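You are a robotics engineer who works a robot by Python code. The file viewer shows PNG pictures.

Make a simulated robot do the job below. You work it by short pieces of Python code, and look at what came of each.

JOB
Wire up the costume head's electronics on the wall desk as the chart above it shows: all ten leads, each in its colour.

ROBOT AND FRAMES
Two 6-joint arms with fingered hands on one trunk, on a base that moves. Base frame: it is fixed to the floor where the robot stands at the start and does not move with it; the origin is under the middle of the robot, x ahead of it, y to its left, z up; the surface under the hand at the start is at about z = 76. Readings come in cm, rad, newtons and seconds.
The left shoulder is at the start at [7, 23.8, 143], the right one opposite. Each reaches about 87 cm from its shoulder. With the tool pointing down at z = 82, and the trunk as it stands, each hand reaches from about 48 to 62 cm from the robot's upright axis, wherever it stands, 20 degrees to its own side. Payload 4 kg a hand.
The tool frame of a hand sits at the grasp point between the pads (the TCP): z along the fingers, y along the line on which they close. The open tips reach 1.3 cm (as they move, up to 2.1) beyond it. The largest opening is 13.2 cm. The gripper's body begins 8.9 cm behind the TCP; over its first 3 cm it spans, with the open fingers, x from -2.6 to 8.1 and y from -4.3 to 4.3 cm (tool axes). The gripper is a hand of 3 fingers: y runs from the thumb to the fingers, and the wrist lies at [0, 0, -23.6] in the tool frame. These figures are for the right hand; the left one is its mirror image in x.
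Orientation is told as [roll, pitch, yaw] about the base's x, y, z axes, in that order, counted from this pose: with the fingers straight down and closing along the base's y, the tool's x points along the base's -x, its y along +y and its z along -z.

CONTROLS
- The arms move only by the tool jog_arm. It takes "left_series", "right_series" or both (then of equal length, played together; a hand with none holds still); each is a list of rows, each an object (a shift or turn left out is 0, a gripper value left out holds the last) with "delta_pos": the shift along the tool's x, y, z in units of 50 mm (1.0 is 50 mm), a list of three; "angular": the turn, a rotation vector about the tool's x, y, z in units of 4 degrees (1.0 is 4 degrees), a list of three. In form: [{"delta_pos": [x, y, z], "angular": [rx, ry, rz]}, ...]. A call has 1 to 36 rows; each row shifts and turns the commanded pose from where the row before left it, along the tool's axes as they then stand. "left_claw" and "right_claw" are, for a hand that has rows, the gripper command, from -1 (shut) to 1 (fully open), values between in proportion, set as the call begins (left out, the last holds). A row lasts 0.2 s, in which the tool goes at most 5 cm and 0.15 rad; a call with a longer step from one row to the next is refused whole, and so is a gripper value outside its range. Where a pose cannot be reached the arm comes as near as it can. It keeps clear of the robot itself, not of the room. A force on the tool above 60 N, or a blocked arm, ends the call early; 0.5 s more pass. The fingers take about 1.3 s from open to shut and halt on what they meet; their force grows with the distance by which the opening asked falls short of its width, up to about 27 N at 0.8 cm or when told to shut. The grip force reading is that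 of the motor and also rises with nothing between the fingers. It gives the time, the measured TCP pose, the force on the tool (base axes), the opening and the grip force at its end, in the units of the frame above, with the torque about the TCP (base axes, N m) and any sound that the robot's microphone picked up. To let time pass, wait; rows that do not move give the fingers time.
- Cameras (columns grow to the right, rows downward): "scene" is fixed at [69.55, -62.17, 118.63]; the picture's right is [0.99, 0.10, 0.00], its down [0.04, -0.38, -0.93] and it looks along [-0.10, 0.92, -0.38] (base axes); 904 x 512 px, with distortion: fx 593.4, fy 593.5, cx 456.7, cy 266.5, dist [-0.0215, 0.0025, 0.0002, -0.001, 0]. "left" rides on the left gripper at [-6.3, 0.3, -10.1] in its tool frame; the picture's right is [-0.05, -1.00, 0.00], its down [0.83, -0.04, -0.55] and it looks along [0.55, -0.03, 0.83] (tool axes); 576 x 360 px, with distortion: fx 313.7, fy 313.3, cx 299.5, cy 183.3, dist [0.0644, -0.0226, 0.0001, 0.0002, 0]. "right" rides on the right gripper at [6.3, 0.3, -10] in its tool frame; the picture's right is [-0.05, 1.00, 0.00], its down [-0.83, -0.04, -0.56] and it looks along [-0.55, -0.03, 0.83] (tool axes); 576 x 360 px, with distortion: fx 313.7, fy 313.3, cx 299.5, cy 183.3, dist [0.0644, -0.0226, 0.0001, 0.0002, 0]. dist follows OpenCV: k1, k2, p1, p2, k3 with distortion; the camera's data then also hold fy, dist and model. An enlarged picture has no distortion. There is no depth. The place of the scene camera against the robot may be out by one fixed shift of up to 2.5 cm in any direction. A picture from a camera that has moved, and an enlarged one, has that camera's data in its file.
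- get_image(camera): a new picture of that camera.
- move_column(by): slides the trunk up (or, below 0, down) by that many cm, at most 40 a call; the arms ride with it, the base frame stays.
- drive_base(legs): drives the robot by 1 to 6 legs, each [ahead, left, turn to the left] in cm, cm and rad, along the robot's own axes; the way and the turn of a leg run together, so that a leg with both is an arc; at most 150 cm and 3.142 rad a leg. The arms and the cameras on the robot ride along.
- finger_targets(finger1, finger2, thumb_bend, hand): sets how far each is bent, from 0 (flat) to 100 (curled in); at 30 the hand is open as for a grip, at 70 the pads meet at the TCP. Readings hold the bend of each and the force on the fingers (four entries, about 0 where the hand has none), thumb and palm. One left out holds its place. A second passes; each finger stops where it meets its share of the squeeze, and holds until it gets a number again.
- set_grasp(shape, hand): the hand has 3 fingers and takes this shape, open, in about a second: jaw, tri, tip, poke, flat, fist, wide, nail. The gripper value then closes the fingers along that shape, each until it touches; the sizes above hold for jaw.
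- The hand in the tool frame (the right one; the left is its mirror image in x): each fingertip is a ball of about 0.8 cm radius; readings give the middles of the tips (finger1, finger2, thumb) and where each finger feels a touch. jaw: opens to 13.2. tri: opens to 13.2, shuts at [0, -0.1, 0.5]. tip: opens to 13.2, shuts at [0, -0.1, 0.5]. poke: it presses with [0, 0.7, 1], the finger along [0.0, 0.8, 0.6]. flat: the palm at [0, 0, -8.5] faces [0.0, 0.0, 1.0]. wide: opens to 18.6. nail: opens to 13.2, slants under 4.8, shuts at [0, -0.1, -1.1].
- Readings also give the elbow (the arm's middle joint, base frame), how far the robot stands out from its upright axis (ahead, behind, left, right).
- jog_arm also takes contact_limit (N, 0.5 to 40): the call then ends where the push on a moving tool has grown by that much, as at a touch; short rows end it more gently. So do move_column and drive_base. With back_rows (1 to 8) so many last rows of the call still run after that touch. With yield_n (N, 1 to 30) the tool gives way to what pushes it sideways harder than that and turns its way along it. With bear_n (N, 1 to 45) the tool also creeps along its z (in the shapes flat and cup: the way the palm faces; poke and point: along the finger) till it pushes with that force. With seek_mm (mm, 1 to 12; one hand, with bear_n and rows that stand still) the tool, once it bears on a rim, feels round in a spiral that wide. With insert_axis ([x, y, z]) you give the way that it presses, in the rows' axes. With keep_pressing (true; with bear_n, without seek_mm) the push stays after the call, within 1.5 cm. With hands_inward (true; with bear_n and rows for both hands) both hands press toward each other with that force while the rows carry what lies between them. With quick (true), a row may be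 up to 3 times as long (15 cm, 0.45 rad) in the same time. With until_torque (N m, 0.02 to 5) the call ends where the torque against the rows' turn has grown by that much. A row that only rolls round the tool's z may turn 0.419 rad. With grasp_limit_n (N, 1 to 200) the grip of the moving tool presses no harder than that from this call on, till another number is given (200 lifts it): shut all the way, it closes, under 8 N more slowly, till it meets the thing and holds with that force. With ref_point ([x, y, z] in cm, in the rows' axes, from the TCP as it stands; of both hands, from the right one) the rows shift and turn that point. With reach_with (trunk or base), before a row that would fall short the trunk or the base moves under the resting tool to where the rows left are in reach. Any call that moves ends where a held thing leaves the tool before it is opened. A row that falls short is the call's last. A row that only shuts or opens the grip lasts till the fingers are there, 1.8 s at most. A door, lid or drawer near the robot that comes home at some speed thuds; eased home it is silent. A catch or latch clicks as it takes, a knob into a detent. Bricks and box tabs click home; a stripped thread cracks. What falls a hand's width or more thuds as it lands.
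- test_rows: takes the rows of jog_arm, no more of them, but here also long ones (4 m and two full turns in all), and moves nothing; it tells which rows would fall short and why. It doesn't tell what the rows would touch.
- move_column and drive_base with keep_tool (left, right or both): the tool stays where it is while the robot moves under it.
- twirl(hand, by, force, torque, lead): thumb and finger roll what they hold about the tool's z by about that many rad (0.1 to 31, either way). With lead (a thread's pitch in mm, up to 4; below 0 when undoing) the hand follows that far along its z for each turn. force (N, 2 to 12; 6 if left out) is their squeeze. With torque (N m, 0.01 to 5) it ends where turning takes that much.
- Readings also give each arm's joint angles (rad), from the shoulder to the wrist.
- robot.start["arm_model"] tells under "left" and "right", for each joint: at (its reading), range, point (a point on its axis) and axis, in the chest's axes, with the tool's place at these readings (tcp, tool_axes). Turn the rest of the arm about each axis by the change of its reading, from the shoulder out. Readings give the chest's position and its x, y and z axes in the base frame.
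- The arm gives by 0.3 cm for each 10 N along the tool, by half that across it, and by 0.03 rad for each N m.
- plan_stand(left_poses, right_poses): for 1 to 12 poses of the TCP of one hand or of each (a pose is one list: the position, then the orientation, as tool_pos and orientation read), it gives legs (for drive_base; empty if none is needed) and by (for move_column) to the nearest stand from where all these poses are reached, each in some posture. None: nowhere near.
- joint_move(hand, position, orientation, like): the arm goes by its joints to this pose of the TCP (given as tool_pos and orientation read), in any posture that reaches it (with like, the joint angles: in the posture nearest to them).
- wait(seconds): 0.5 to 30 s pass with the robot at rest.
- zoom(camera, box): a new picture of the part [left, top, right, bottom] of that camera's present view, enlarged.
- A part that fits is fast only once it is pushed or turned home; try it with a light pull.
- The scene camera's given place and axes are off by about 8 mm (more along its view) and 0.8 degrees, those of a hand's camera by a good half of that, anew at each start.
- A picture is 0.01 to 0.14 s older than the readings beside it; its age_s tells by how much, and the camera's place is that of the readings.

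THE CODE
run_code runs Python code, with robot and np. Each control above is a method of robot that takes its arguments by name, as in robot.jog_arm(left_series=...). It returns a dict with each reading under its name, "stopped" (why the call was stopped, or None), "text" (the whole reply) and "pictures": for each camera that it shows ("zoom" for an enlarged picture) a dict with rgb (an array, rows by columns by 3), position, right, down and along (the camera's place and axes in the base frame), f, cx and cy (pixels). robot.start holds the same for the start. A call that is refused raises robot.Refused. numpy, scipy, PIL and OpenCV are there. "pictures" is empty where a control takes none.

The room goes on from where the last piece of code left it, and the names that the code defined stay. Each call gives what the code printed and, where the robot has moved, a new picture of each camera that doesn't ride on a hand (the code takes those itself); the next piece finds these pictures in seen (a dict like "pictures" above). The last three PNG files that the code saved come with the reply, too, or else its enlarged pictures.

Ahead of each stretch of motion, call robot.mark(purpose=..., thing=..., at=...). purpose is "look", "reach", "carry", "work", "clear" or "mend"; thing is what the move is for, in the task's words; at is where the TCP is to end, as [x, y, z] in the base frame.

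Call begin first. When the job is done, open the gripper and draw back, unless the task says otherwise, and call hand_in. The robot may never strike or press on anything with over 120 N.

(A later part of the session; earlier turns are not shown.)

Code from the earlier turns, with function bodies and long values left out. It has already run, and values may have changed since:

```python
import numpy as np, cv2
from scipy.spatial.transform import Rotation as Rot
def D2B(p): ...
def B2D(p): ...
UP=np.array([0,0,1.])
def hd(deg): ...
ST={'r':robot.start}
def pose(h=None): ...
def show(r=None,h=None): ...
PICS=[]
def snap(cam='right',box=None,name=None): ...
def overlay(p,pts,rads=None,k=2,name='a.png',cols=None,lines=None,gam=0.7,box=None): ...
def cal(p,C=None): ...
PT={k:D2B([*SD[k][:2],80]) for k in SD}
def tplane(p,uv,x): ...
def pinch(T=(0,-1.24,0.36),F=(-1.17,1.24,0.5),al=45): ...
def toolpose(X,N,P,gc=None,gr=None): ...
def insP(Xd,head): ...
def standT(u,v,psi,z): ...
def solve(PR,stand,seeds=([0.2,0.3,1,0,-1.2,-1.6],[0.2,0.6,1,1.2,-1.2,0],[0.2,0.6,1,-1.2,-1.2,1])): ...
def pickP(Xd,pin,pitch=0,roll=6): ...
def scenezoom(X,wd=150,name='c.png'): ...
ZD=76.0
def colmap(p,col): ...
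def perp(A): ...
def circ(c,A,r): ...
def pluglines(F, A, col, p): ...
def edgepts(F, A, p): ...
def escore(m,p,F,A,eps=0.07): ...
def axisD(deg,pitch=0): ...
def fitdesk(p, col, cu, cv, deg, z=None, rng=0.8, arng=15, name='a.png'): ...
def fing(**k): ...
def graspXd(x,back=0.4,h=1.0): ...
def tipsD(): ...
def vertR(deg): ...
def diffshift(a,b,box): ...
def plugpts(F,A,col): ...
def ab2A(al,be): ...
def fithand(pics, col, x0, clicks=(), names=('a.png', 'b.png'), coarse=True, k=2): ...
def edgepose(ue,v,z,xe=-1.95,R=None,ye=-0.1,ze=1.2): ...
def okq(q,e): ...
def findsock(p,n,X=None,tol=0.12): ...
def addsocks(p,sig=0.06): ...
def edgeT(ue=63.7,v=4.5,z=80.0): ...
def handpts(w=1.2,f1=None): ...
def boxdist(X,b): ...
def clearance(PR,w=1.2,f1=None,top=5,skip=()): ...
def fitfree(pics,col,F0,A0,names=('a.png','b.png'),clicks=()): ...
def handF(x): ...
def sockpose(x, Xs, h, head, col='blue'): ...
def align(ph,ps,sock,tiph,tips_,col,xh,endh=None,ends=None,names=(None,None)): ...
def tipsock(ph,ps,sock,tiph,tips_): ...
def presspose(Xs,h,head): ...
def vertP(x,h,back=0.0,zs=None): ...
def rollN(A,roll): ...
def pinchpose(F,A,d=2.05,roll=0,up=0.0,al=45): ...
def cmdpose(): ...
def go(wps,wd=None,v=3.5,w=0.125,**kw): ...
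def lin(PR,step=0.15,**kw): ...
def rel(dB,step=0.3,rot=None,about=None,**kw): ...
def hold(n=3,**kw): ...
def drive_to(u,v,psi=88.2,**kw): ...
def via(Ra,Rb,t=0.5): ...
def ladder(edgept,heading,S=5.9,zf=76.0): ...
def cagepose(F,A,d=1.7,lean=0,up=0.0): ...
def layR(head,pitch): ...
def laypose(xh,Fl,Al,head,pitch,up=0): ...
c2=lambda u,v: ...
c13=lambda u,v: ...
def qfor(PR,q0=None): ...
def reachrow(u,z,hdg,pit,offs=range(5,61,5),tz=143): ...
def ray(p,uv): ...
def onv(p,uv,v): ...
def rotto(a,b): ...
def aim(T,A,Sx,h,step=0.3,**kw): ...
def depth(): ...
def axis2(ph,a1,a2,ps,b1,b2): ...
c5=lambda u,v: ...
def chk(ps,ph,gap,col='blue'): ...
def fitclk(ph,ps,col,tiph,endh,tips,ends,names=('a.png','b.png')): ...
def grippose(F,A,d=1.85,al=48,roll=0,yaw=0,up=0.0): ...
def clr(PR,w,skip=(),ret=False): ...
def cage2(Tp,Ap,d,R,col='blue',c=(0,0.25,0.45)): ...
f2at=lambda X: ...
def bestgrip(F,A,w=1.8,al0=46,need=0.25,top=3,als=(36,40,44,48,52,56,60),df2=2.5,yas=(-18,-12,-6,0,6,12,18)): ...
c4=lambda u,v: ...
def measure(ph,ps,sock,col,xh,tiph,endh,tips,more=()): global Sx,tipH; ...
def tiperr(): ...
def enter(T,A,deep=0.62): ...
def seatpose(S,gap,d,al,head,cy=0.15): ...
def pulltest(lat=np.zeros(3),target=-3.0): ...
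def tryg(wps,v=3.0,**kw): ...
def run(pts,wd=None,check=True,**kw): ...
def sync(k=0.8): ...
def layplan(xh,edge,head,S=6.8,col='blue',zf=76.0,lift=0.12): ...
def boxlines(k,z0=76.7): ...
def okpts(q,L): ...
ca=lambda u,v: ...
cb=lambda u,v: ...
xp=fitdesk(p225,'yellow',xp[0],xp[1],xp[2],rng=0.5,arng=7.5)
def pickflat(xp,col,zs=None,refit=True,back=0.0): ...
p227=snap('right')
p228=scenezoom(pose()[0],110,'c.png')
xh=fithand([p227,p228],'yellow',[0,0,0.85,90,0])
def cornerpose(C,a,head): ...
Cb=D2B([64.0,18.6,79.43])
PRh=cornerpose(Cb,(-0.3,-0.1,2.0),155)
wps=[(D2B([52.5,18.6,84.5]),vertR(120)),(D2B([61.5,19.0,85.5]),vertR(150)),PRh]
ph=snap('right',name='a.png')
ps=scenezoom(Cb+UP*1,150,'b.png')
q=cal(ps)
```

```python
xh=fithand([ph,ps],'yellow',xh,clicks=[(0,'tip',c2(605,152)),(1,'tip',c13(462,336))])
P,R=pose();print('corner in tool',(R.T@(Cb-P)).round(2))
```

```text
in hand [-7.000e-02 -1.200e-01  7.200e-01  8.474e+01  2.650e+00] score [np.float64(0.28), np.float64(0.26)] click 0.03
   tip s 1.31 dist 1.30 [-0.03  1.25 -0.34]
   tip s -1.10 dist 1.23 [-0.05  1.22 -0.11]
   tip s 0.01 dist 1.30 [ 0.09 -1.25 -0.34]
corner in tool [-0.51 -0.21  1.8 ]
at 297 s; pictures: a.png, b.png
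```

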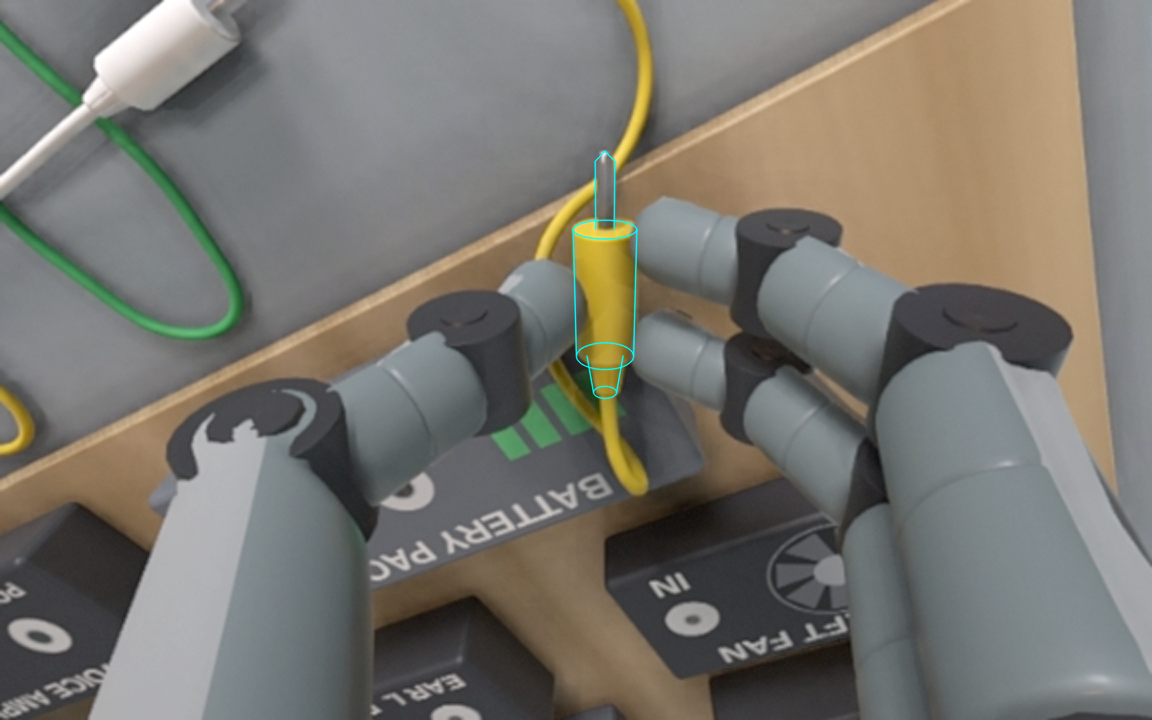

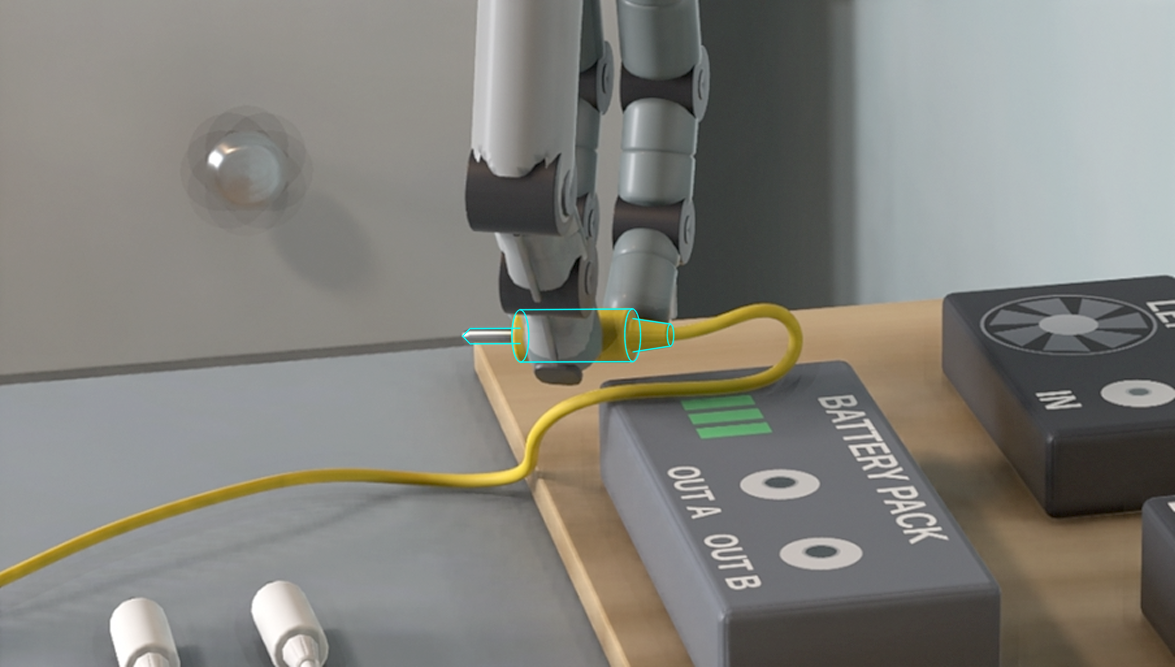

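```python
robot.mark(purpose='work',thing='yellow lead plug: tilt it in the fingers on the battery corner',at=cornerpose(Cb,(-1.3,-0.12,0.15),155)[0].round(1).tolist())
def apex(C):
    P,R=pose();return (R.T@(C-P)).round(2)
def toapex(C,a,step=0.2,**kw):
    P,R=pose();d=R@(R.T@(C-P)-np.array(a));return rel(d,step=step,**kw)
r=toapex(Cb,(-0.55,-0.12,0.85),contact_limit=8)
print(apex(Cb),ST['r']['right_fingertips'],B2D(ST['r']['right_force']),ST['r']['right_torque'])
ph=snap('right');ps=scenezoom(Cb+UP*1,150,'b.png')
x2=fithand([ph,ps],'yellow',np.r_[xh[:2],0.45,72,xh[4]])
```

```text
t 298.7 stop stopped in row 5 (right hand): the force on the tool changed by as much as was asked; the commanded pose now lies on the row's line, as far along as the tool got | D [63.58 18.78 80.73] o [-0.001, 0.003, -0.121] F [-0.4 -0.2  0.7] w 0.95 gf 4.9 ff [2.0, 2.7, 0.0, 0.0, 4.8, 0.0] q [-0.08  0.62  1.27  0.66 -1.25  0.22]
[-0.47  0.01  1.3 ] [[1.21, 1.19, 0.5], [-1.21, 1.05, 0.51], [0.03, -1.37, 0.39]] [-0.37802205 -0.19261186  0.7       ] [-0.03, -0.01, 0.0]
in hand [ 1.00e-02 -1.00e-01  7.00e-01  7.76e+01 -8.40e-01] score [np.float64(0.27), np.float64(0.26)] click 0.0
   tip s 1.11 dist 1.38 [ 0.11  1.3  -0.43]
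   tip s -1.25 dist 1.13 [-0.    1.13  0.08]
   tip s -0.03 dist 1.31 [ 0.05 -1.27 -0.3 ]
at 299 s; pictures: scene, a.png, b.png
```

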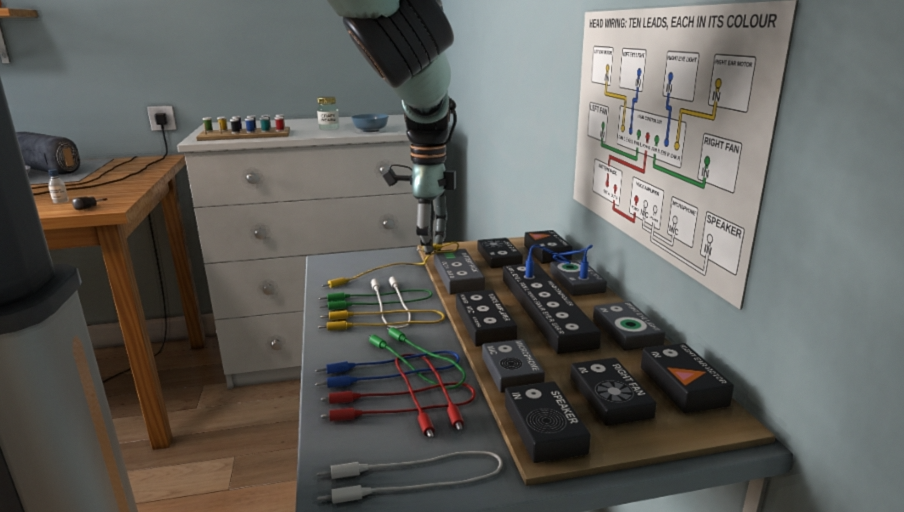

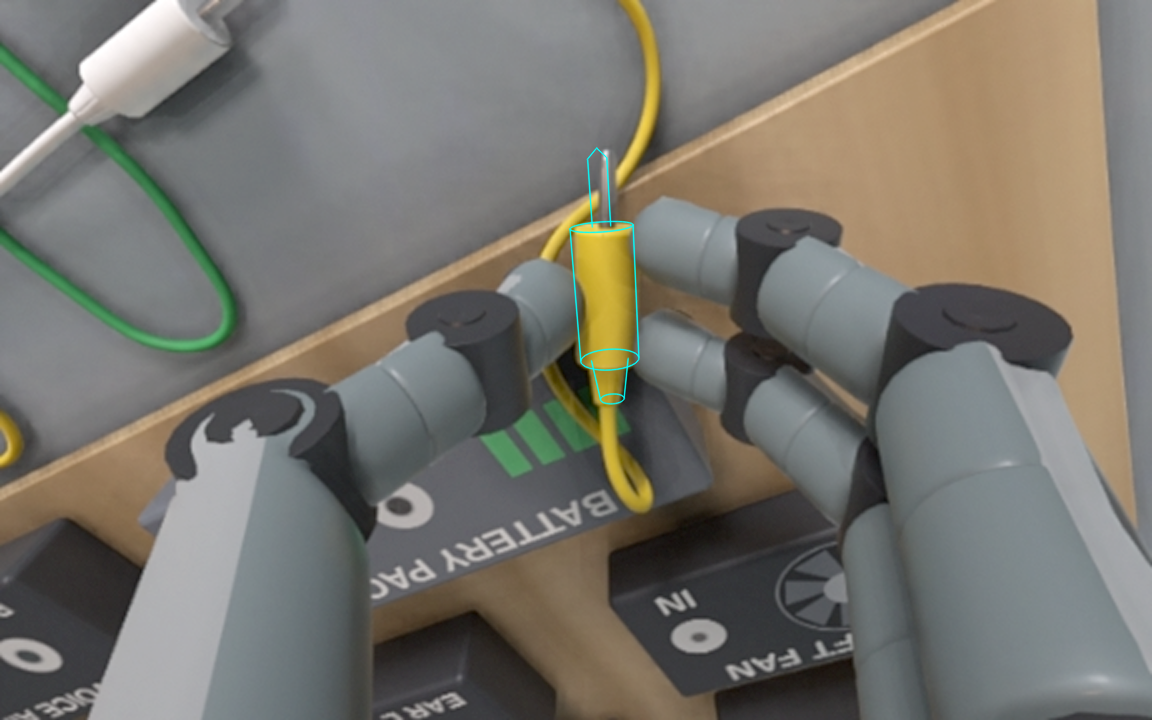

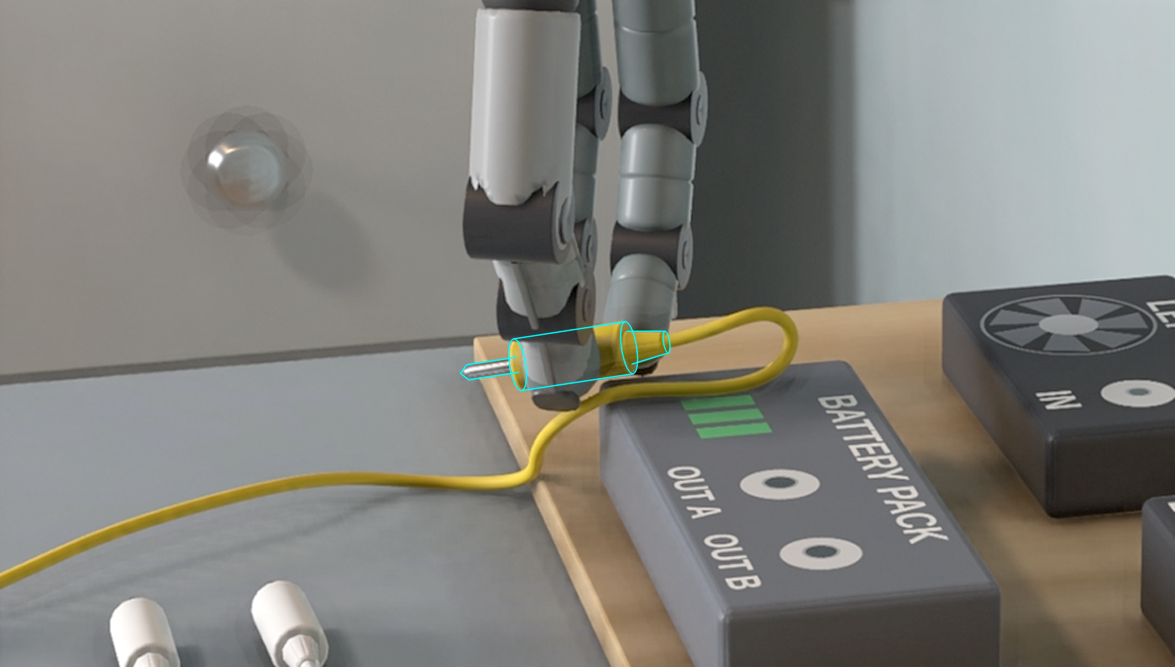

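```python
P0,R0=cmdpose()
pts=[cornerpose(Cb,(-0.85,-0.12,1.35),159),cornerpose(Cb,(-1.15,-0.2,1.25),162)]+[cornerpose(Cb,(-1.17,-0.2,z),162) for z in (1.1,0.95,0.8,0.65,0.5)]
r=run(pts,contact_limit=10)
print(apex(Cb),ST['r']['right_fingertips'],ST['r'].get('right_touch'),B2D(ST['r']['right_force']),ST['r']['right_torque'])
ph=snap('right');ps=scenezoom(Cb+UP*1,150,'b.png')
x2=fithand([ph,ps],'yellow',np.r_[xh[:2],0.5,62,xh[4]])
```

```text
Traceback (most recent call last):
  File "code167", line 3, in <module>
    r=run(pts,contact_limit=10)
  File "code148", line 4, in run
    r=_run0(pts,wd,check,**kw)
  File "code68", line 12, in run
    r=upd(robot.jog_arm(**a,**kw))
          ~~~~~~~~~~~~~^^^^^^^^^^
Refused: row 1 steps farther than a row can; nothing moved
at 299 s; pictures: scene
```

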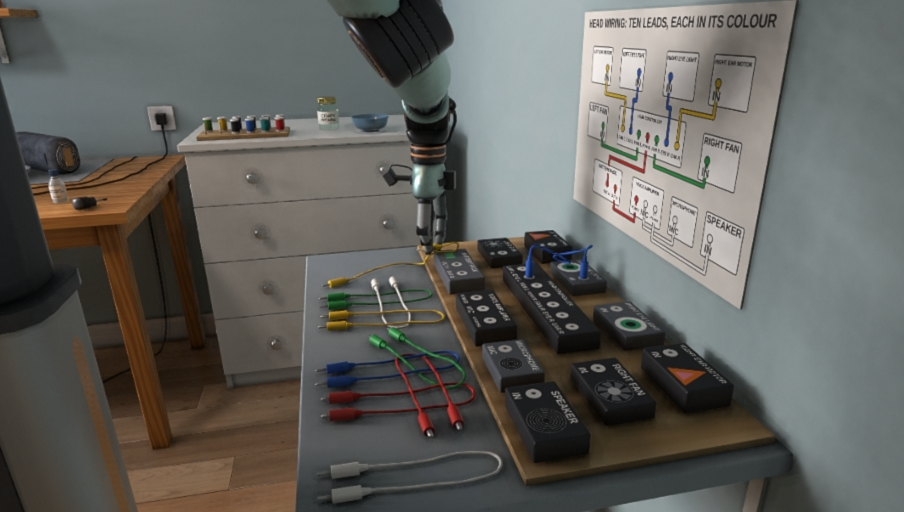

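```python
R0=np.diag([-1.,1,-1])
_RREF=np.diag([-1.,1,-1])
def o2R(o): return Rot.from_euler('xyz',o).as_matrix()@_RREF
print(apex(Cb))
assert np.linalg.norm(apex(Cb)-[-0.47,0.01,1.3])<0.05
pts=[cornerpose(Cb,(-0.85,-0.12,1.35),159),cornerpose(Cb,(-1.15,-0.2,1.25),162)]+[cornerpose(Cb,(-1.17,-0.2,z),162) for z in (1.1,0.95,0.8,0.65,0.5)]
r=run(pts,contact_limit=10)
print(apex(Cb),ST['r']['right_fingertips'],ST['r'].get('right_touch'),B2D(ST['r']['right_force']),ST['r']['right_torque'])
ph=snap('right');ps=scenezoom(Cb+UP*1,150,'b.png')
x2=fithand([ph,ps],'yellow',np.r_[xh[:2],0.5,62,xh[4]])
```

```text
[-0.47  0.01  1.3 ]
t 300.6 stop None | D [63.09 19.23 79.85] o [-0.002, -0.008, 0.0] F [-0.6 -0.1  0.8] w 0.86 gf 5.5 ff [0.4, 2.0, 0.0, 0.1, 2.4, 0.0] q [-0.06  0.58  1.24  0.61 -1.24  0.1 ]
   lag [ 0.14  0.07 -0.08]
[-1.06 -0.31  0.43] [[1.25, 0.94, 0.46], [-1.21, 1.05, 0.51], [-0.06, -1.13, 0.22]] [None, [-0.84, 0.65, 0.38], [-0.16, -0.44, 0.34]] [-0.56823336 -0.13080846  0.8       ] [0.0, 0.03, 0.01]
in hand [-0.12  0.2   1.   62.64  2.4 ] score [np.float64(0.26), np.float64(0.1)] click 0.0
   tip s 1.00 dist 1.31 [ 0.48  0.7  -1.  ]
   tip s -1.16 dist 0.90 [-0.06  0.9   0.04]
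   tip s -0.36 dist 1.50 [ 0.38 -1.31 -0.61]
at 301 s; pictures: scene, a.png, b.png
```

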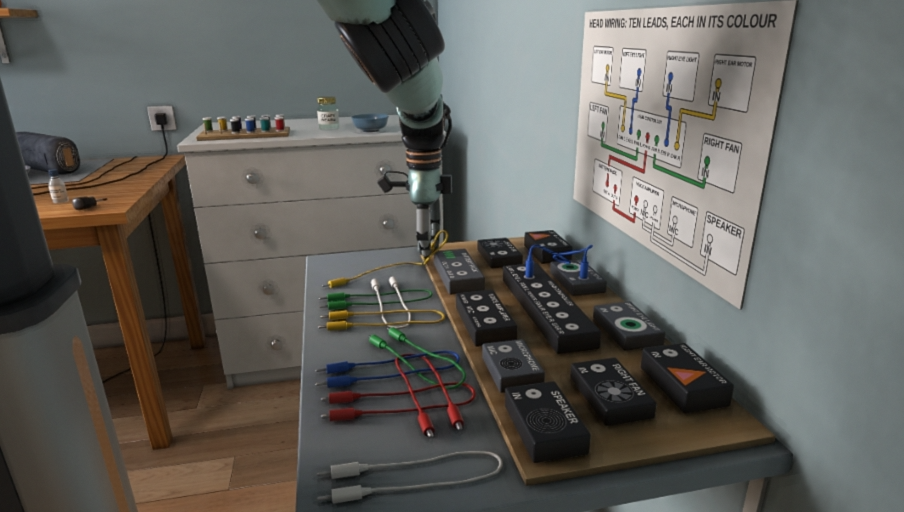

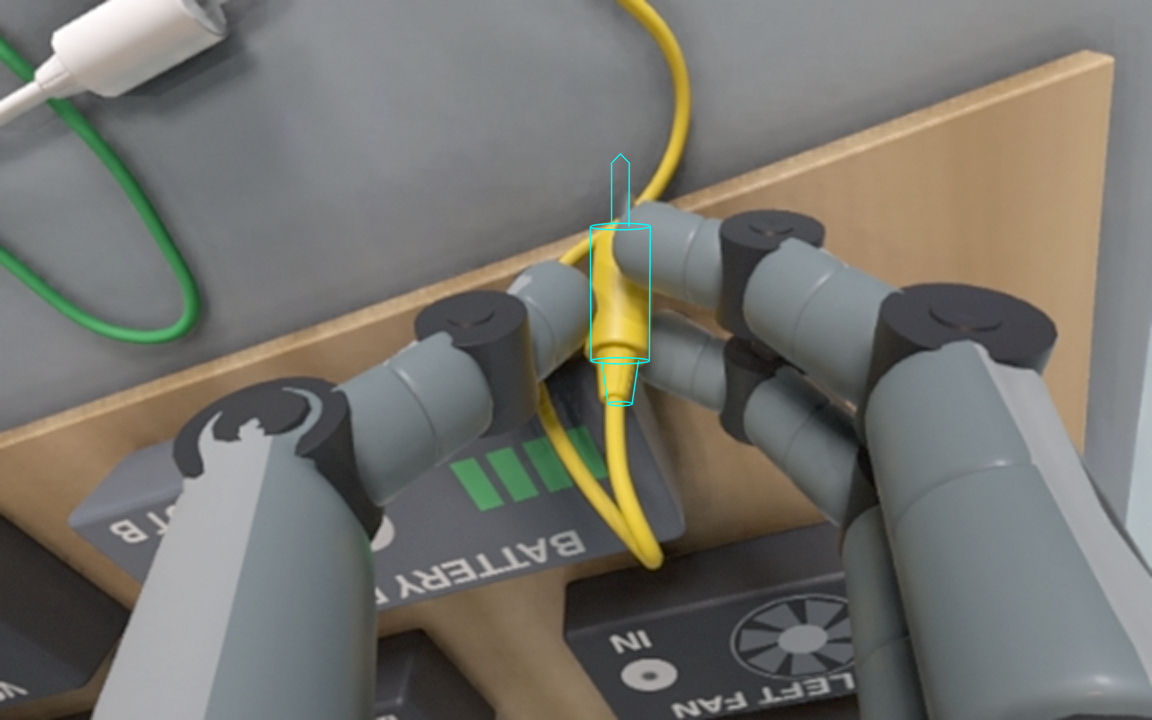

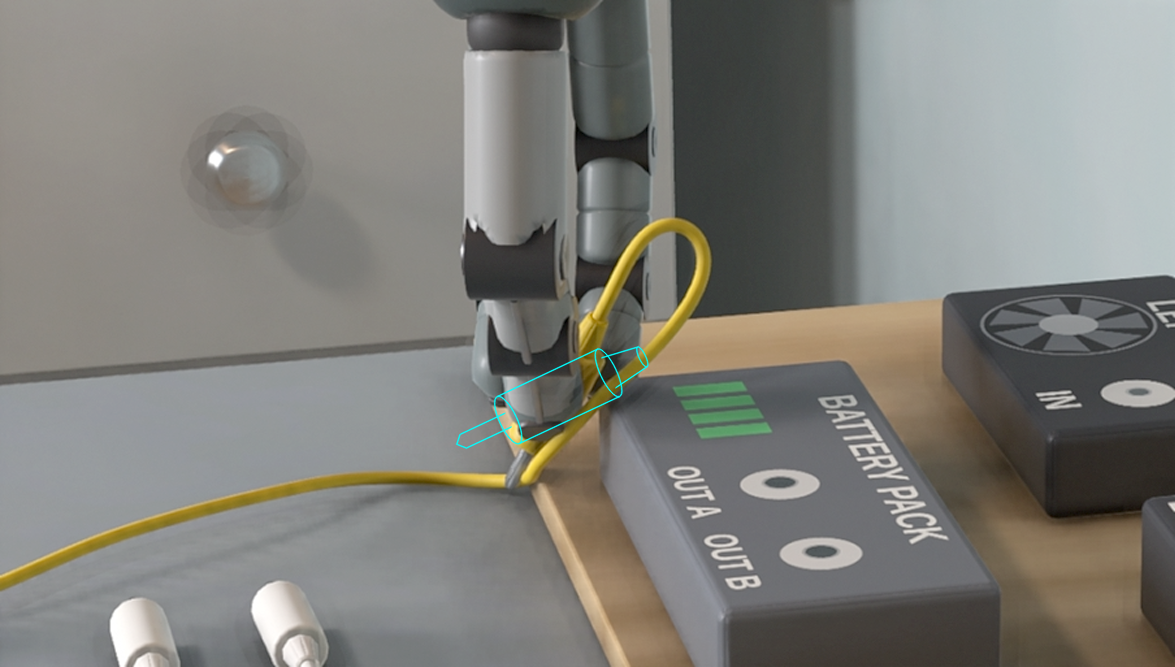

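```python
ph=snap('right');ps=scenezoom(Cb,100,'b.png')
pz=snap('right',box=[250,70,370,220],name='c.png')
F_,A_=None,None
ps1=PICS[-4] if PICS[-4]['cam']=='scene' else None
print([ (p['cam'],p['rgb'].shape) for p in PICS[-6:]])
x2=fithand([ph,ps1],'yellow',np.r_[-0.1,0.1,0.8,30,3],clicks=[(0,'tip',c2(630,195)),(1,'tip',c13(511,489)),(0,'end',c2(616,398)),(1,'end',c13(598,315))])
print(ST['r']['right_fingertips'],ST['r']['right_bend'])
```

```text
[('scene', (513, 904, 3)), ('right', (360, 576, 3)), ('scene', (513, 904, 3)), ('right', (360, 576, 3)), ('scene', (513, 904, 3)), ('right', (358, 576, 3))]
in hand [-0.14  0.25  0.95 26.96  5.25] score [np.float64(0.19), np.float64(0.04)] click 0.072
   tip s 0.25 dist 1.60 [ 1.27  0.67 -0.72]
   tip s -0.80 dist 1.16 [-0.71  0.87  0.27]
   tip s -0.74 dist 1.38 [ 0.41 -1.31 -0.07]
[[1.25, 0.94, 0.46], [-1.21, 1.05, 0.51], [-0.06, -1.13, 0.22]] [70.0, 68.0, 67.0]
at 301 s; pictures: c.png, a.png, b.png
```

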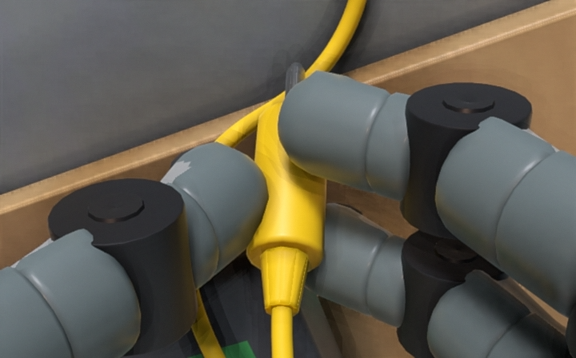

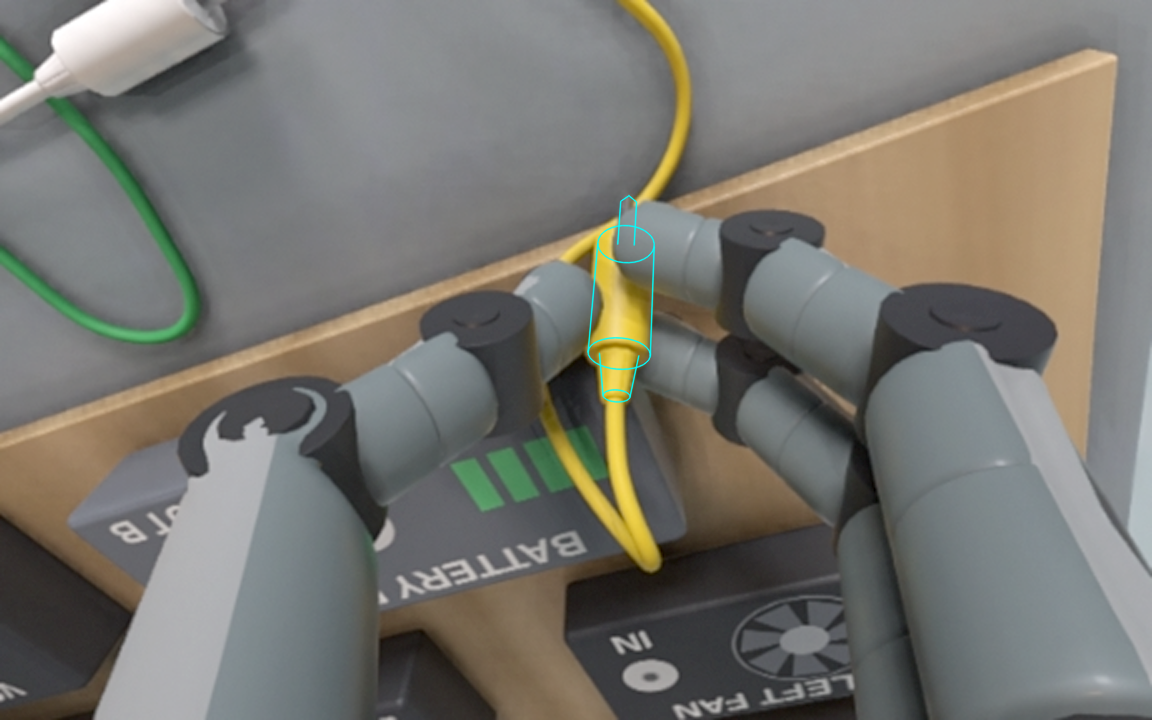

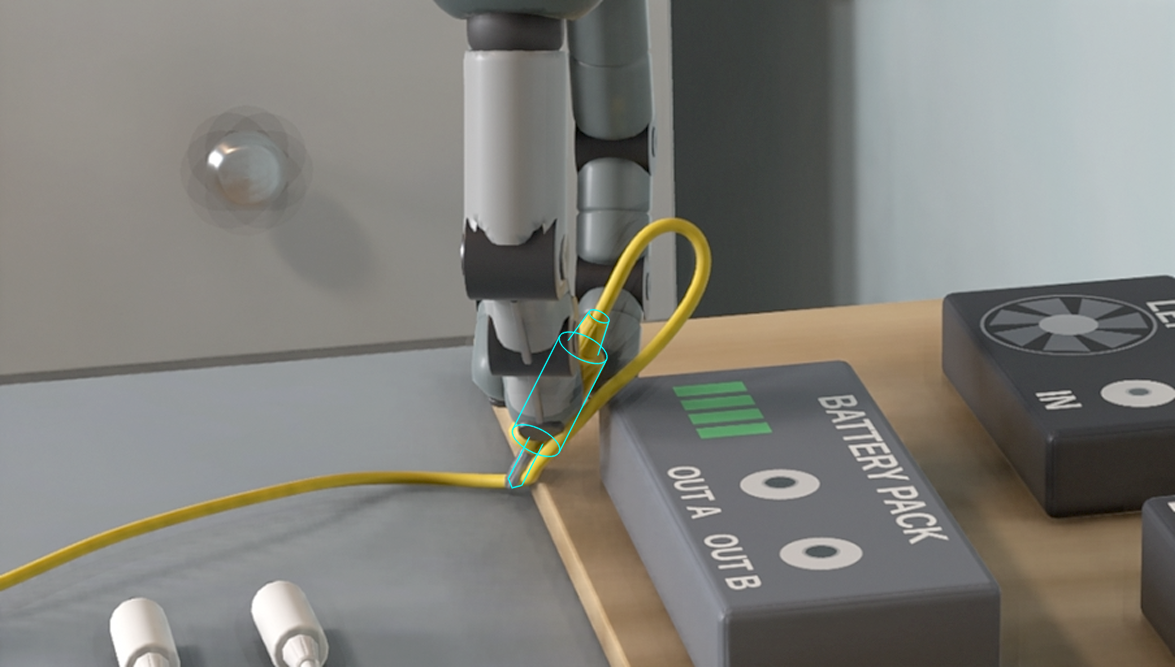

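```python
xh=x2.copy()
PRs=sockpose(xh,PT['EARL'],2.3,10,'yellow');print('hover',B2D(PRs[0]).round(2),'z',B2D(PRs[1][:,2]).round(2),'x',B2D(PRs[1][:,0]).round(2))
for head in (-20,0,10,20,40):
    PR=sockpose(xh,PT['EARL'],0.0,head,'yellow');q,e,m=qfor(PR);print(head,clr(PR,0.8,ret=True),q.round(2),round(e,2),round(m,2))
robot.mark(purpose='carry',thing='yellow lead plug to EAR L',at=PRs[0].round(1).tolist())
r=rel(UP*2.5+hd(170)*0.5,step=0.5)
print(ST['r']['right_fingertips'],ST['r'].get('right_touch'))
ph=snap('right');ps=scenezoom(pose()[0]-UP*1,120,'b.png')
x2=fithand([ph,ps],'yellow',xh)
```

```text
hover [76.12  5.74 84.12] z [ 0.45  0.08 -0.89] x [-0.82 -0.35 -0.45]
-20 (np.float64(0.19623643403731705), ('f1nail', 'ctl')) [-0.36  0.74  1.38  0.3  -1.21  0.19] 0.0 0.79
0 (np.float64(-0.009531682580063094), ('th_1', 'PEYEL')) [-0.51  0.79  1.47  0.27 -1.01 -0.  ] 0.0 0.64
10 (np.float64(-0.4689424426528962), ('th_1', 'PEYEL')) [-0.58  0.83  1.49  0.26 -0.9  -0.1 ] 0.0 0.57
20 (np.float64(-0.7107110546898493), ('th_1', 'PEYEL')) [-0.64  0.86  1.5   0.26 -0.77 -0.21] 0.0 0.51
40 (np.float64(-0.23717677781538593), ('th_1', 'PEYEL')) [-0.74  0.92  1.47  0.31 -0.5  -0.47] 0.0 0.41
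t 302.5 stop None | D [62.78 19.35 82.34] o [-0.002, -0.008, -0.002] F [ 0.  -0.2 -0.4] w 0.76 gf 4.7 ff [0.0, 1.2, 0.1, 0.0, 1.3, 0.0] q [-0.1   0.62  1.36  0.64 -1.3   0.16]
   lag [ 0.25  0.07 -0.05]
[[1.22, 0.86, 0.4], [-1.2, 0.93, 0.41], [0.01, -1.0, 0.25]] [None, [-0.92, 0.59, 0.22], [-0.24, -0.39, 0.26]]
in hand [-0.05  0.22  0.91 28.16  4.59] score [np.float64(0.23), np.float64(0.31)] click 0.0
   tip s 0.20 dist 1.50 [ 1.18  0.62 -0.69]
   tip s -0.92 dist 1.10 [-0.71  0.78  0.31]
   tip s -0.65 dist 1.23 [ 0.37 -1.17 -0.09]
at 303 s; pictures: scene, a.png, b.png
```

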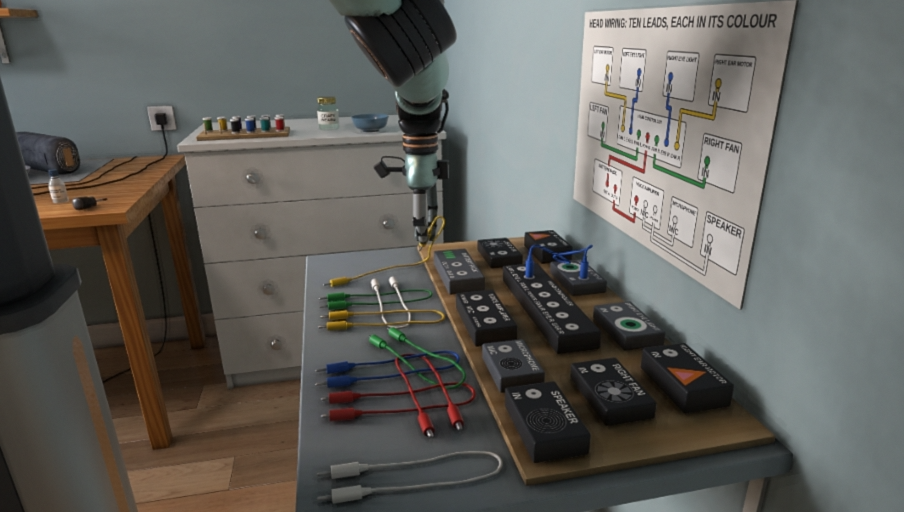

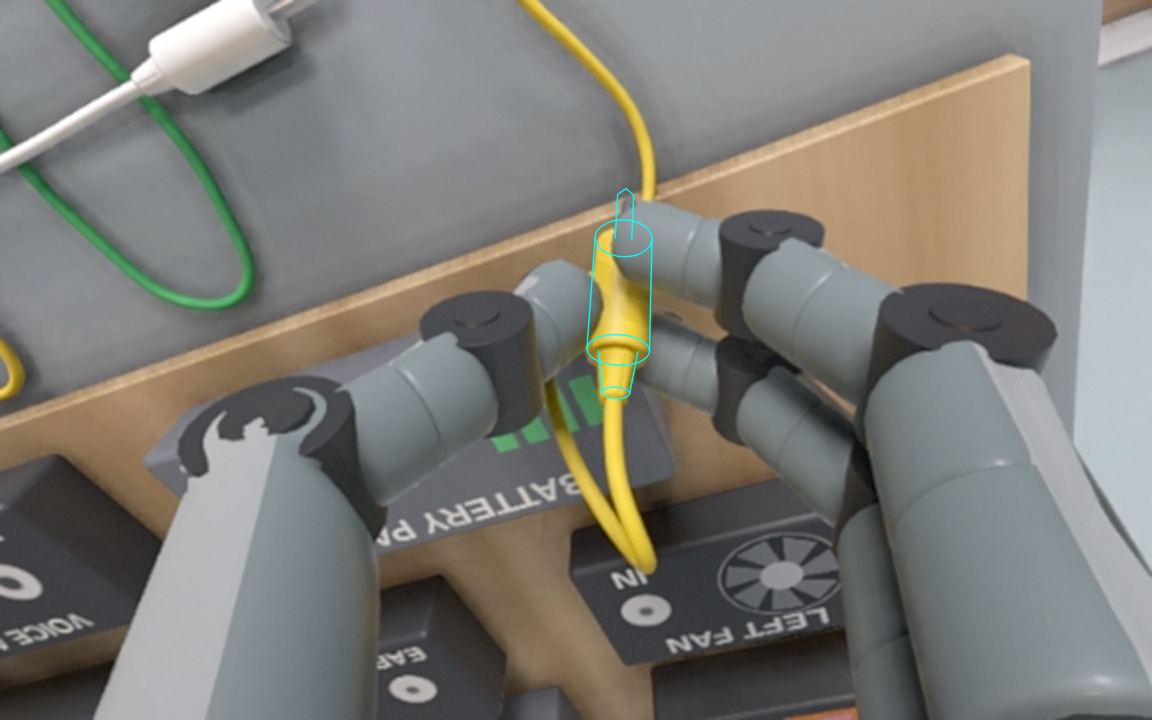

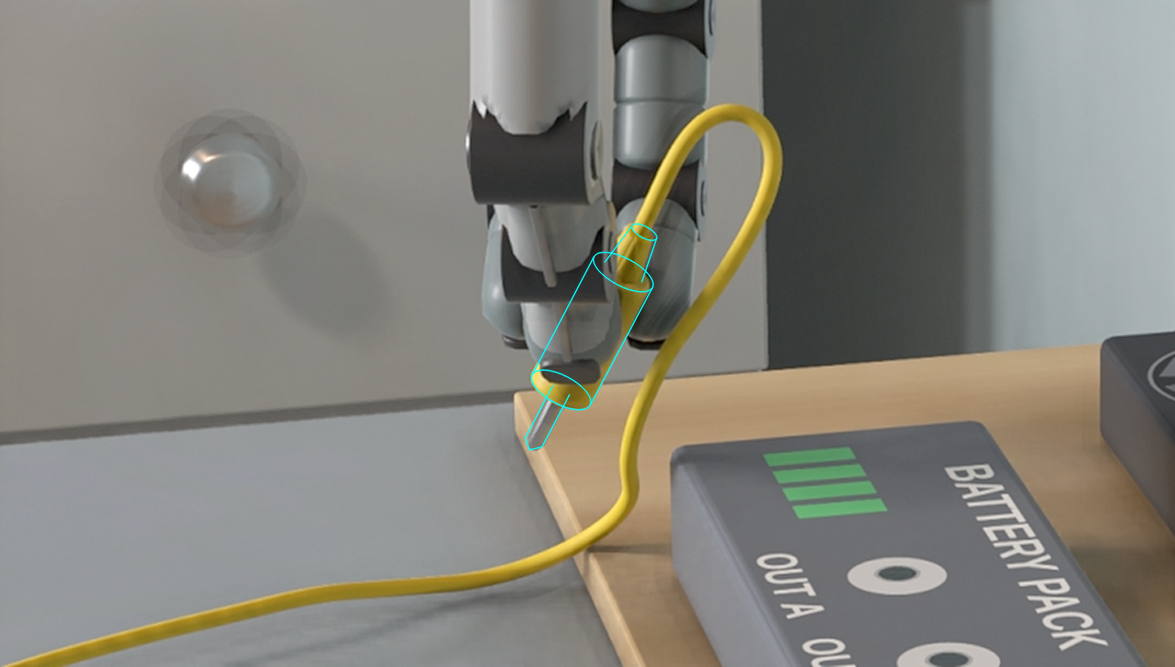

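```python
xh=x2.copy()
for head in (-40,-30,-20,-10):
    PR=sockpose(xh,PT['EARL'],0.0,head,'yellow');q,e,m=qfor(PR);print(head,clr(PR,0.8,ret=True),clr((PR[0]+UP*0.5,PR[1]),1.6,ret=True),q.round(2),round(e,2),round(m,2))
PRs=sockpose(xh,PT['EARL'],2.3,-22,'yellow')
Pn,Rn=cmdpose()
r=tryg([(D2B([65.5,20.8,85.0]),via(Rn,PRs[1],0.3))],v=1.5,wd=0,grasp_limit_n=7)
print(ST['r']['right_fingertips'],ST['r'].get('right_touch'))
ph=snap('right');ps=scenezoom(pose()[0]-UP*1,120,'b.png')
x2=fithand([ph,ps],'yellow',xh)
```

```text
-40 (np.float64(0.18211431437576664), ('f1nail', 'ctl')) (np.float64(0.6501315883431289), ('f1nail', 'ctl')) [-0.19  0.7   1.23  0.32 -1.37  0.41] 0.01 0.64
-30 (np.float64(0.18211431437576664), ('f1nail', 'ctl')) (np.float64(0.6501315883431289), ('f1nail', 'ctl')) [-0.27  0.71  1.31  0.29 -1.3   0.32] 0.0 0.71
-20 (np.float64(0.18211431437576664), ('f1nail', 'ctl')) (np.float64(0.4339419291082749), ('th_0', 'PEYEL')) [-0.35  0.73  1.37  0.27 -1.22  0.22] 0.0 0.79
-10 (np.float64(0.18211431437576664), ('f1nail', 'ctl')) (np.float64(0.18436087654057975), ('th_0', 'PEYEL')) [-0.43  0.75  1.43  0.25 -1.13  0.13] 0.01 0.72
sim n 4 err 0.01 marg [1.08 1.01 1.16 2.26 0.58 2.84] maxdq 0.06 min|q5| 1.34 qend [-0.    0.61  1.35  0.47 -1.43  0.15]
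min clr (np.float64(3.689073576641427), ('thnail', 'bat'))
t 304.0 stop None | D [65.37 20.74 84.93] o [-0.02, -0.152, 0.034] F [ 0.8 -0.6  0.6] w 0.21 gf 2.9 ff [0.1, 3.7, 0.1, 0.0, 3.7, 0.0] q [-0.02  0.61  1.36  0.47 -1.43  0.16]
   lag [-0.13 -0.06 -0.07]
[[1.18, 0.52, 0.35], [-1.23, 0.76, 0.49], [-0.02, -0.75, 0.29]] [None, [-0.88, 0.57, 0.4], [-0.22, -0.31, 0.35]]
in hand [-0.14  0.32  0.97 26.22  7.55] score [np.float64(0.16), np.float64(0.39)] click 0.0
   tip s 0.05 dist 1.48 [ 1.3   0.19 -0.67]
   tip s -0.85 dist 0.94 [-0.71  0.55  0.27]
   tip s -0.69 dist 1.07 [ 0.43 -0.98 -0.07]
at 304 s; pictures: scene, a.png, b.png
```

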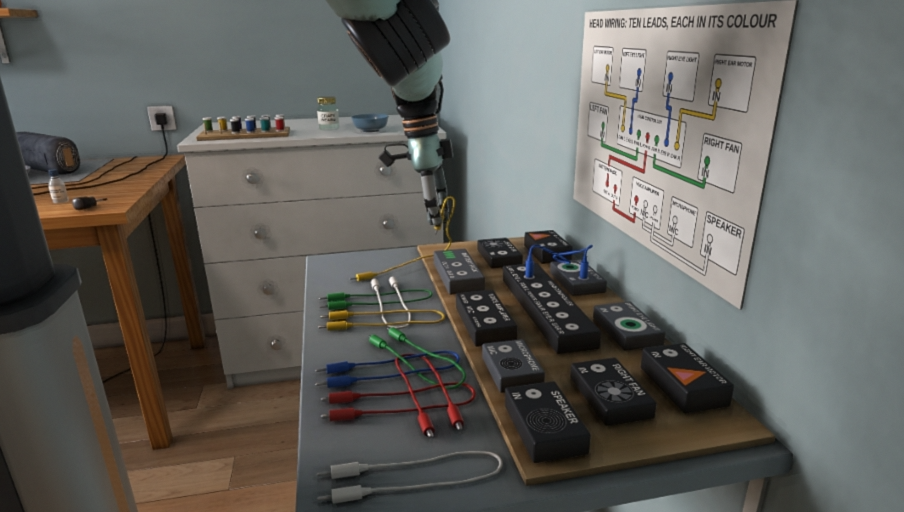

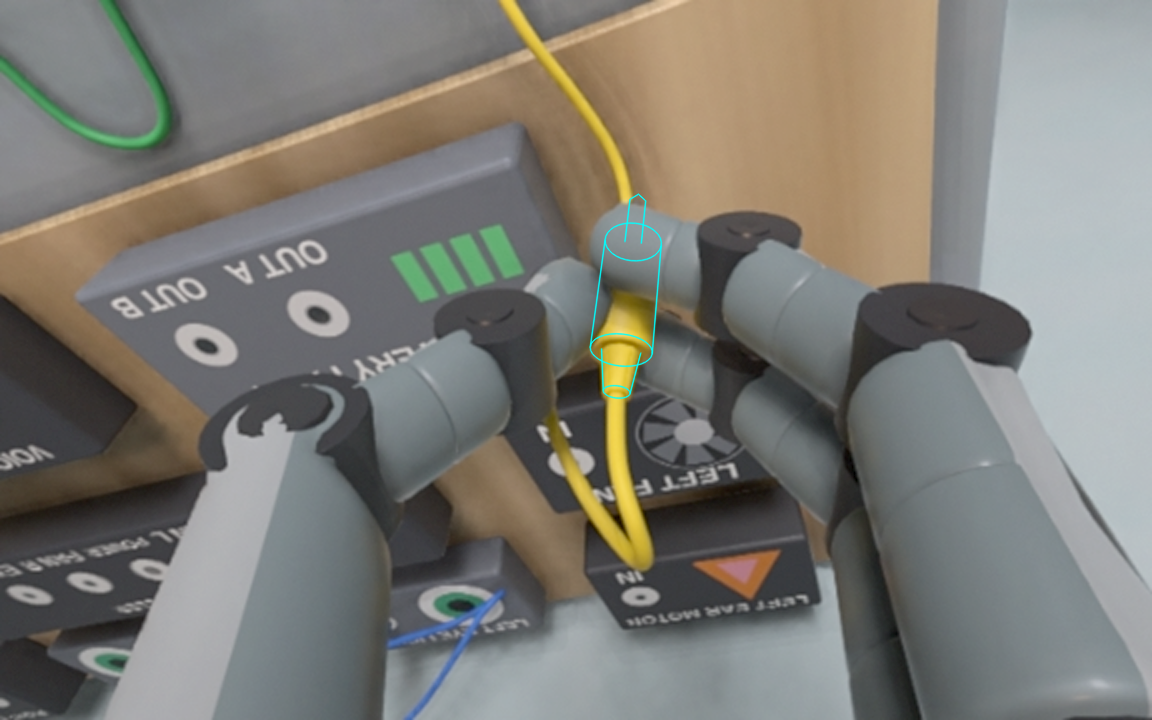

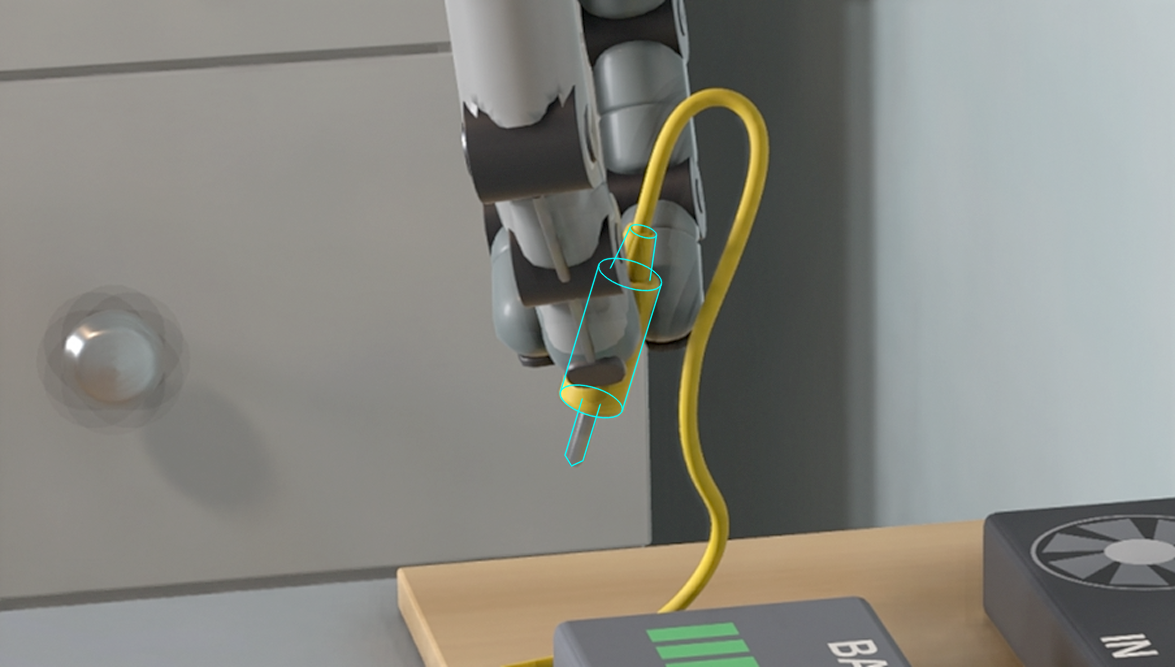

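```python
xh=x2.copy()
PRs=sockpose(xh,PT['EARL'],2.3,-25,'yellow');print(B2D(PRs[0]))
Pn,Rn=cmdpose()
r=tryg([(D2B([70.5,19.5,86.0]),via(Rn,PRs[1],0.7)),(D2B([74.5,13,86.0]),PRs[1])],v=2.0)
print(ST['r']['right_fingertips'],ST['r'].get('right_touch'),ST['r']['right_bend'])
ph=snap('right',name='a.png');ps=scenezoom(D2B([68,13,81]),260,'b.png')
```

```text
[75.99161584  5.9813205  84.15844648]
sim n 8 err 0.00 marg [1.   0.99 1.13 2.44 0.52 2.87] maxdq 0.09 min|q5| 1.44 qend [-0.15  0.7   1.38  0.27 -1.44  0.09]
min clr (np.float64(4.775178477093334), ('f1nail', 'lfan'))
t 306.1 stop None | D [74.55 12.95 85.82] o [-0.147, -0.445, 0.2] F [ 0.7  0.3 -0.5] w 0.12 gf 2.7 ff [0.1, 2.3, 0.1, 0.0, 2.5, 0.0] q [-0.16  0.72  1.38  0.29 -1.42  0.09]
   lag [ 0.05 -0.05 -0.18]
[[1.18, 0.61, 0.44], [-1.23, 0.76, 0.49], [-0.01, -0.84, 0.45]] [None, [-0.91, 0.56, 0.46], [-0.22, -0.42, 0.41]] [71.0, 69.0, 70.0]
at 306 s; pictures: scene, a.png, b.png
```

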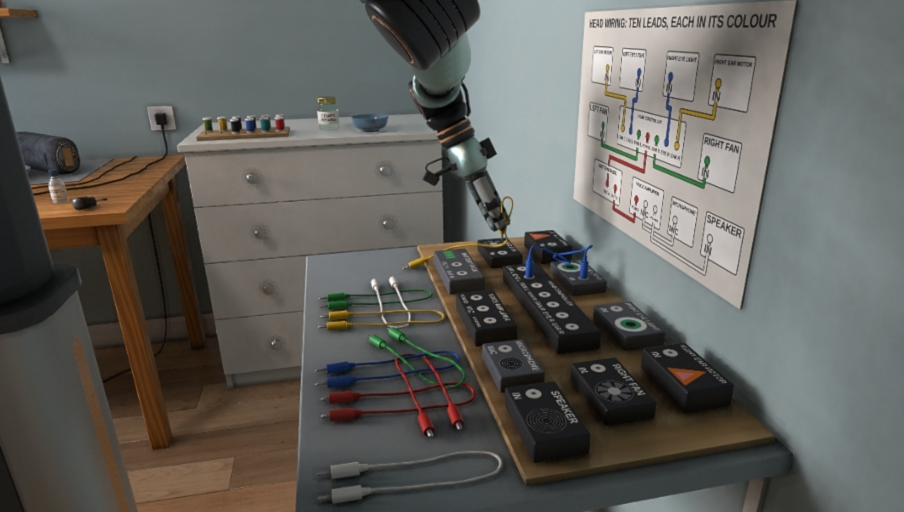

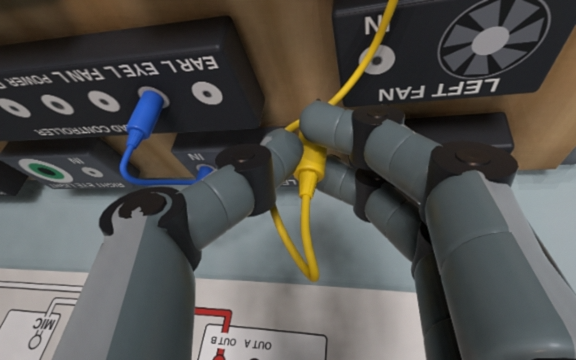

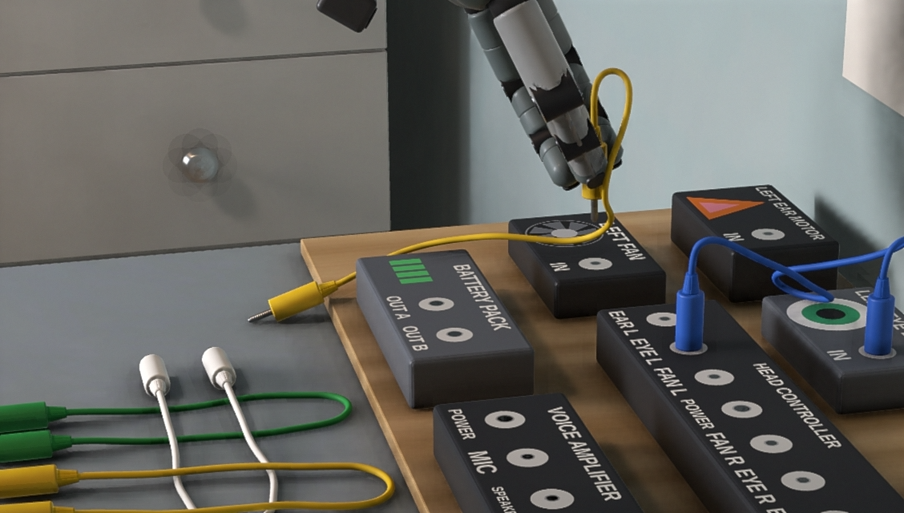

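```python
ph=snap('right');pz=snap('right',box=[240,70,384,220],name='/tmp/z.png');ps=scenezoom(pose()[0]-UP*0.5,80,'b.png')
x2=fithand([ph,ps],'yellow',xh,names=(None,None))
P,R=pose();T=[P+R@t for t in ST['r']['right_fingertips']];Tc=[P+R@np.array(t) for t in ST['r']['right_touch'] if t is not None]
F,A=handF(x2);F=P+R@F;A=R@A
for p,n,k in((pz,'a.png',2),(ps,'b.png',1.3)):
    q=cal(p);overlay(q,T+Tc,rads=[0.8]*3+[0]*len(Tc),lines=pluglines(F,A,'yellow',q),name=n,k=k)
```

```text
in hand [-0.28  0.4   1.19 35.92 12.98] score [np.float64(0.19), np.float64(0.3)] click 0.0
   tip s 0.29 dist 1.63 [ 1.3   0.15 -0.98]
   tip s -1.01 dist 0.70 [-0.37  0.59  0.1 ]
   tip s -0.71 dist 1.29 [ 0.68 -1.08 -0.18]
at 309 s; pictures: z.png, a.png, b.png
```

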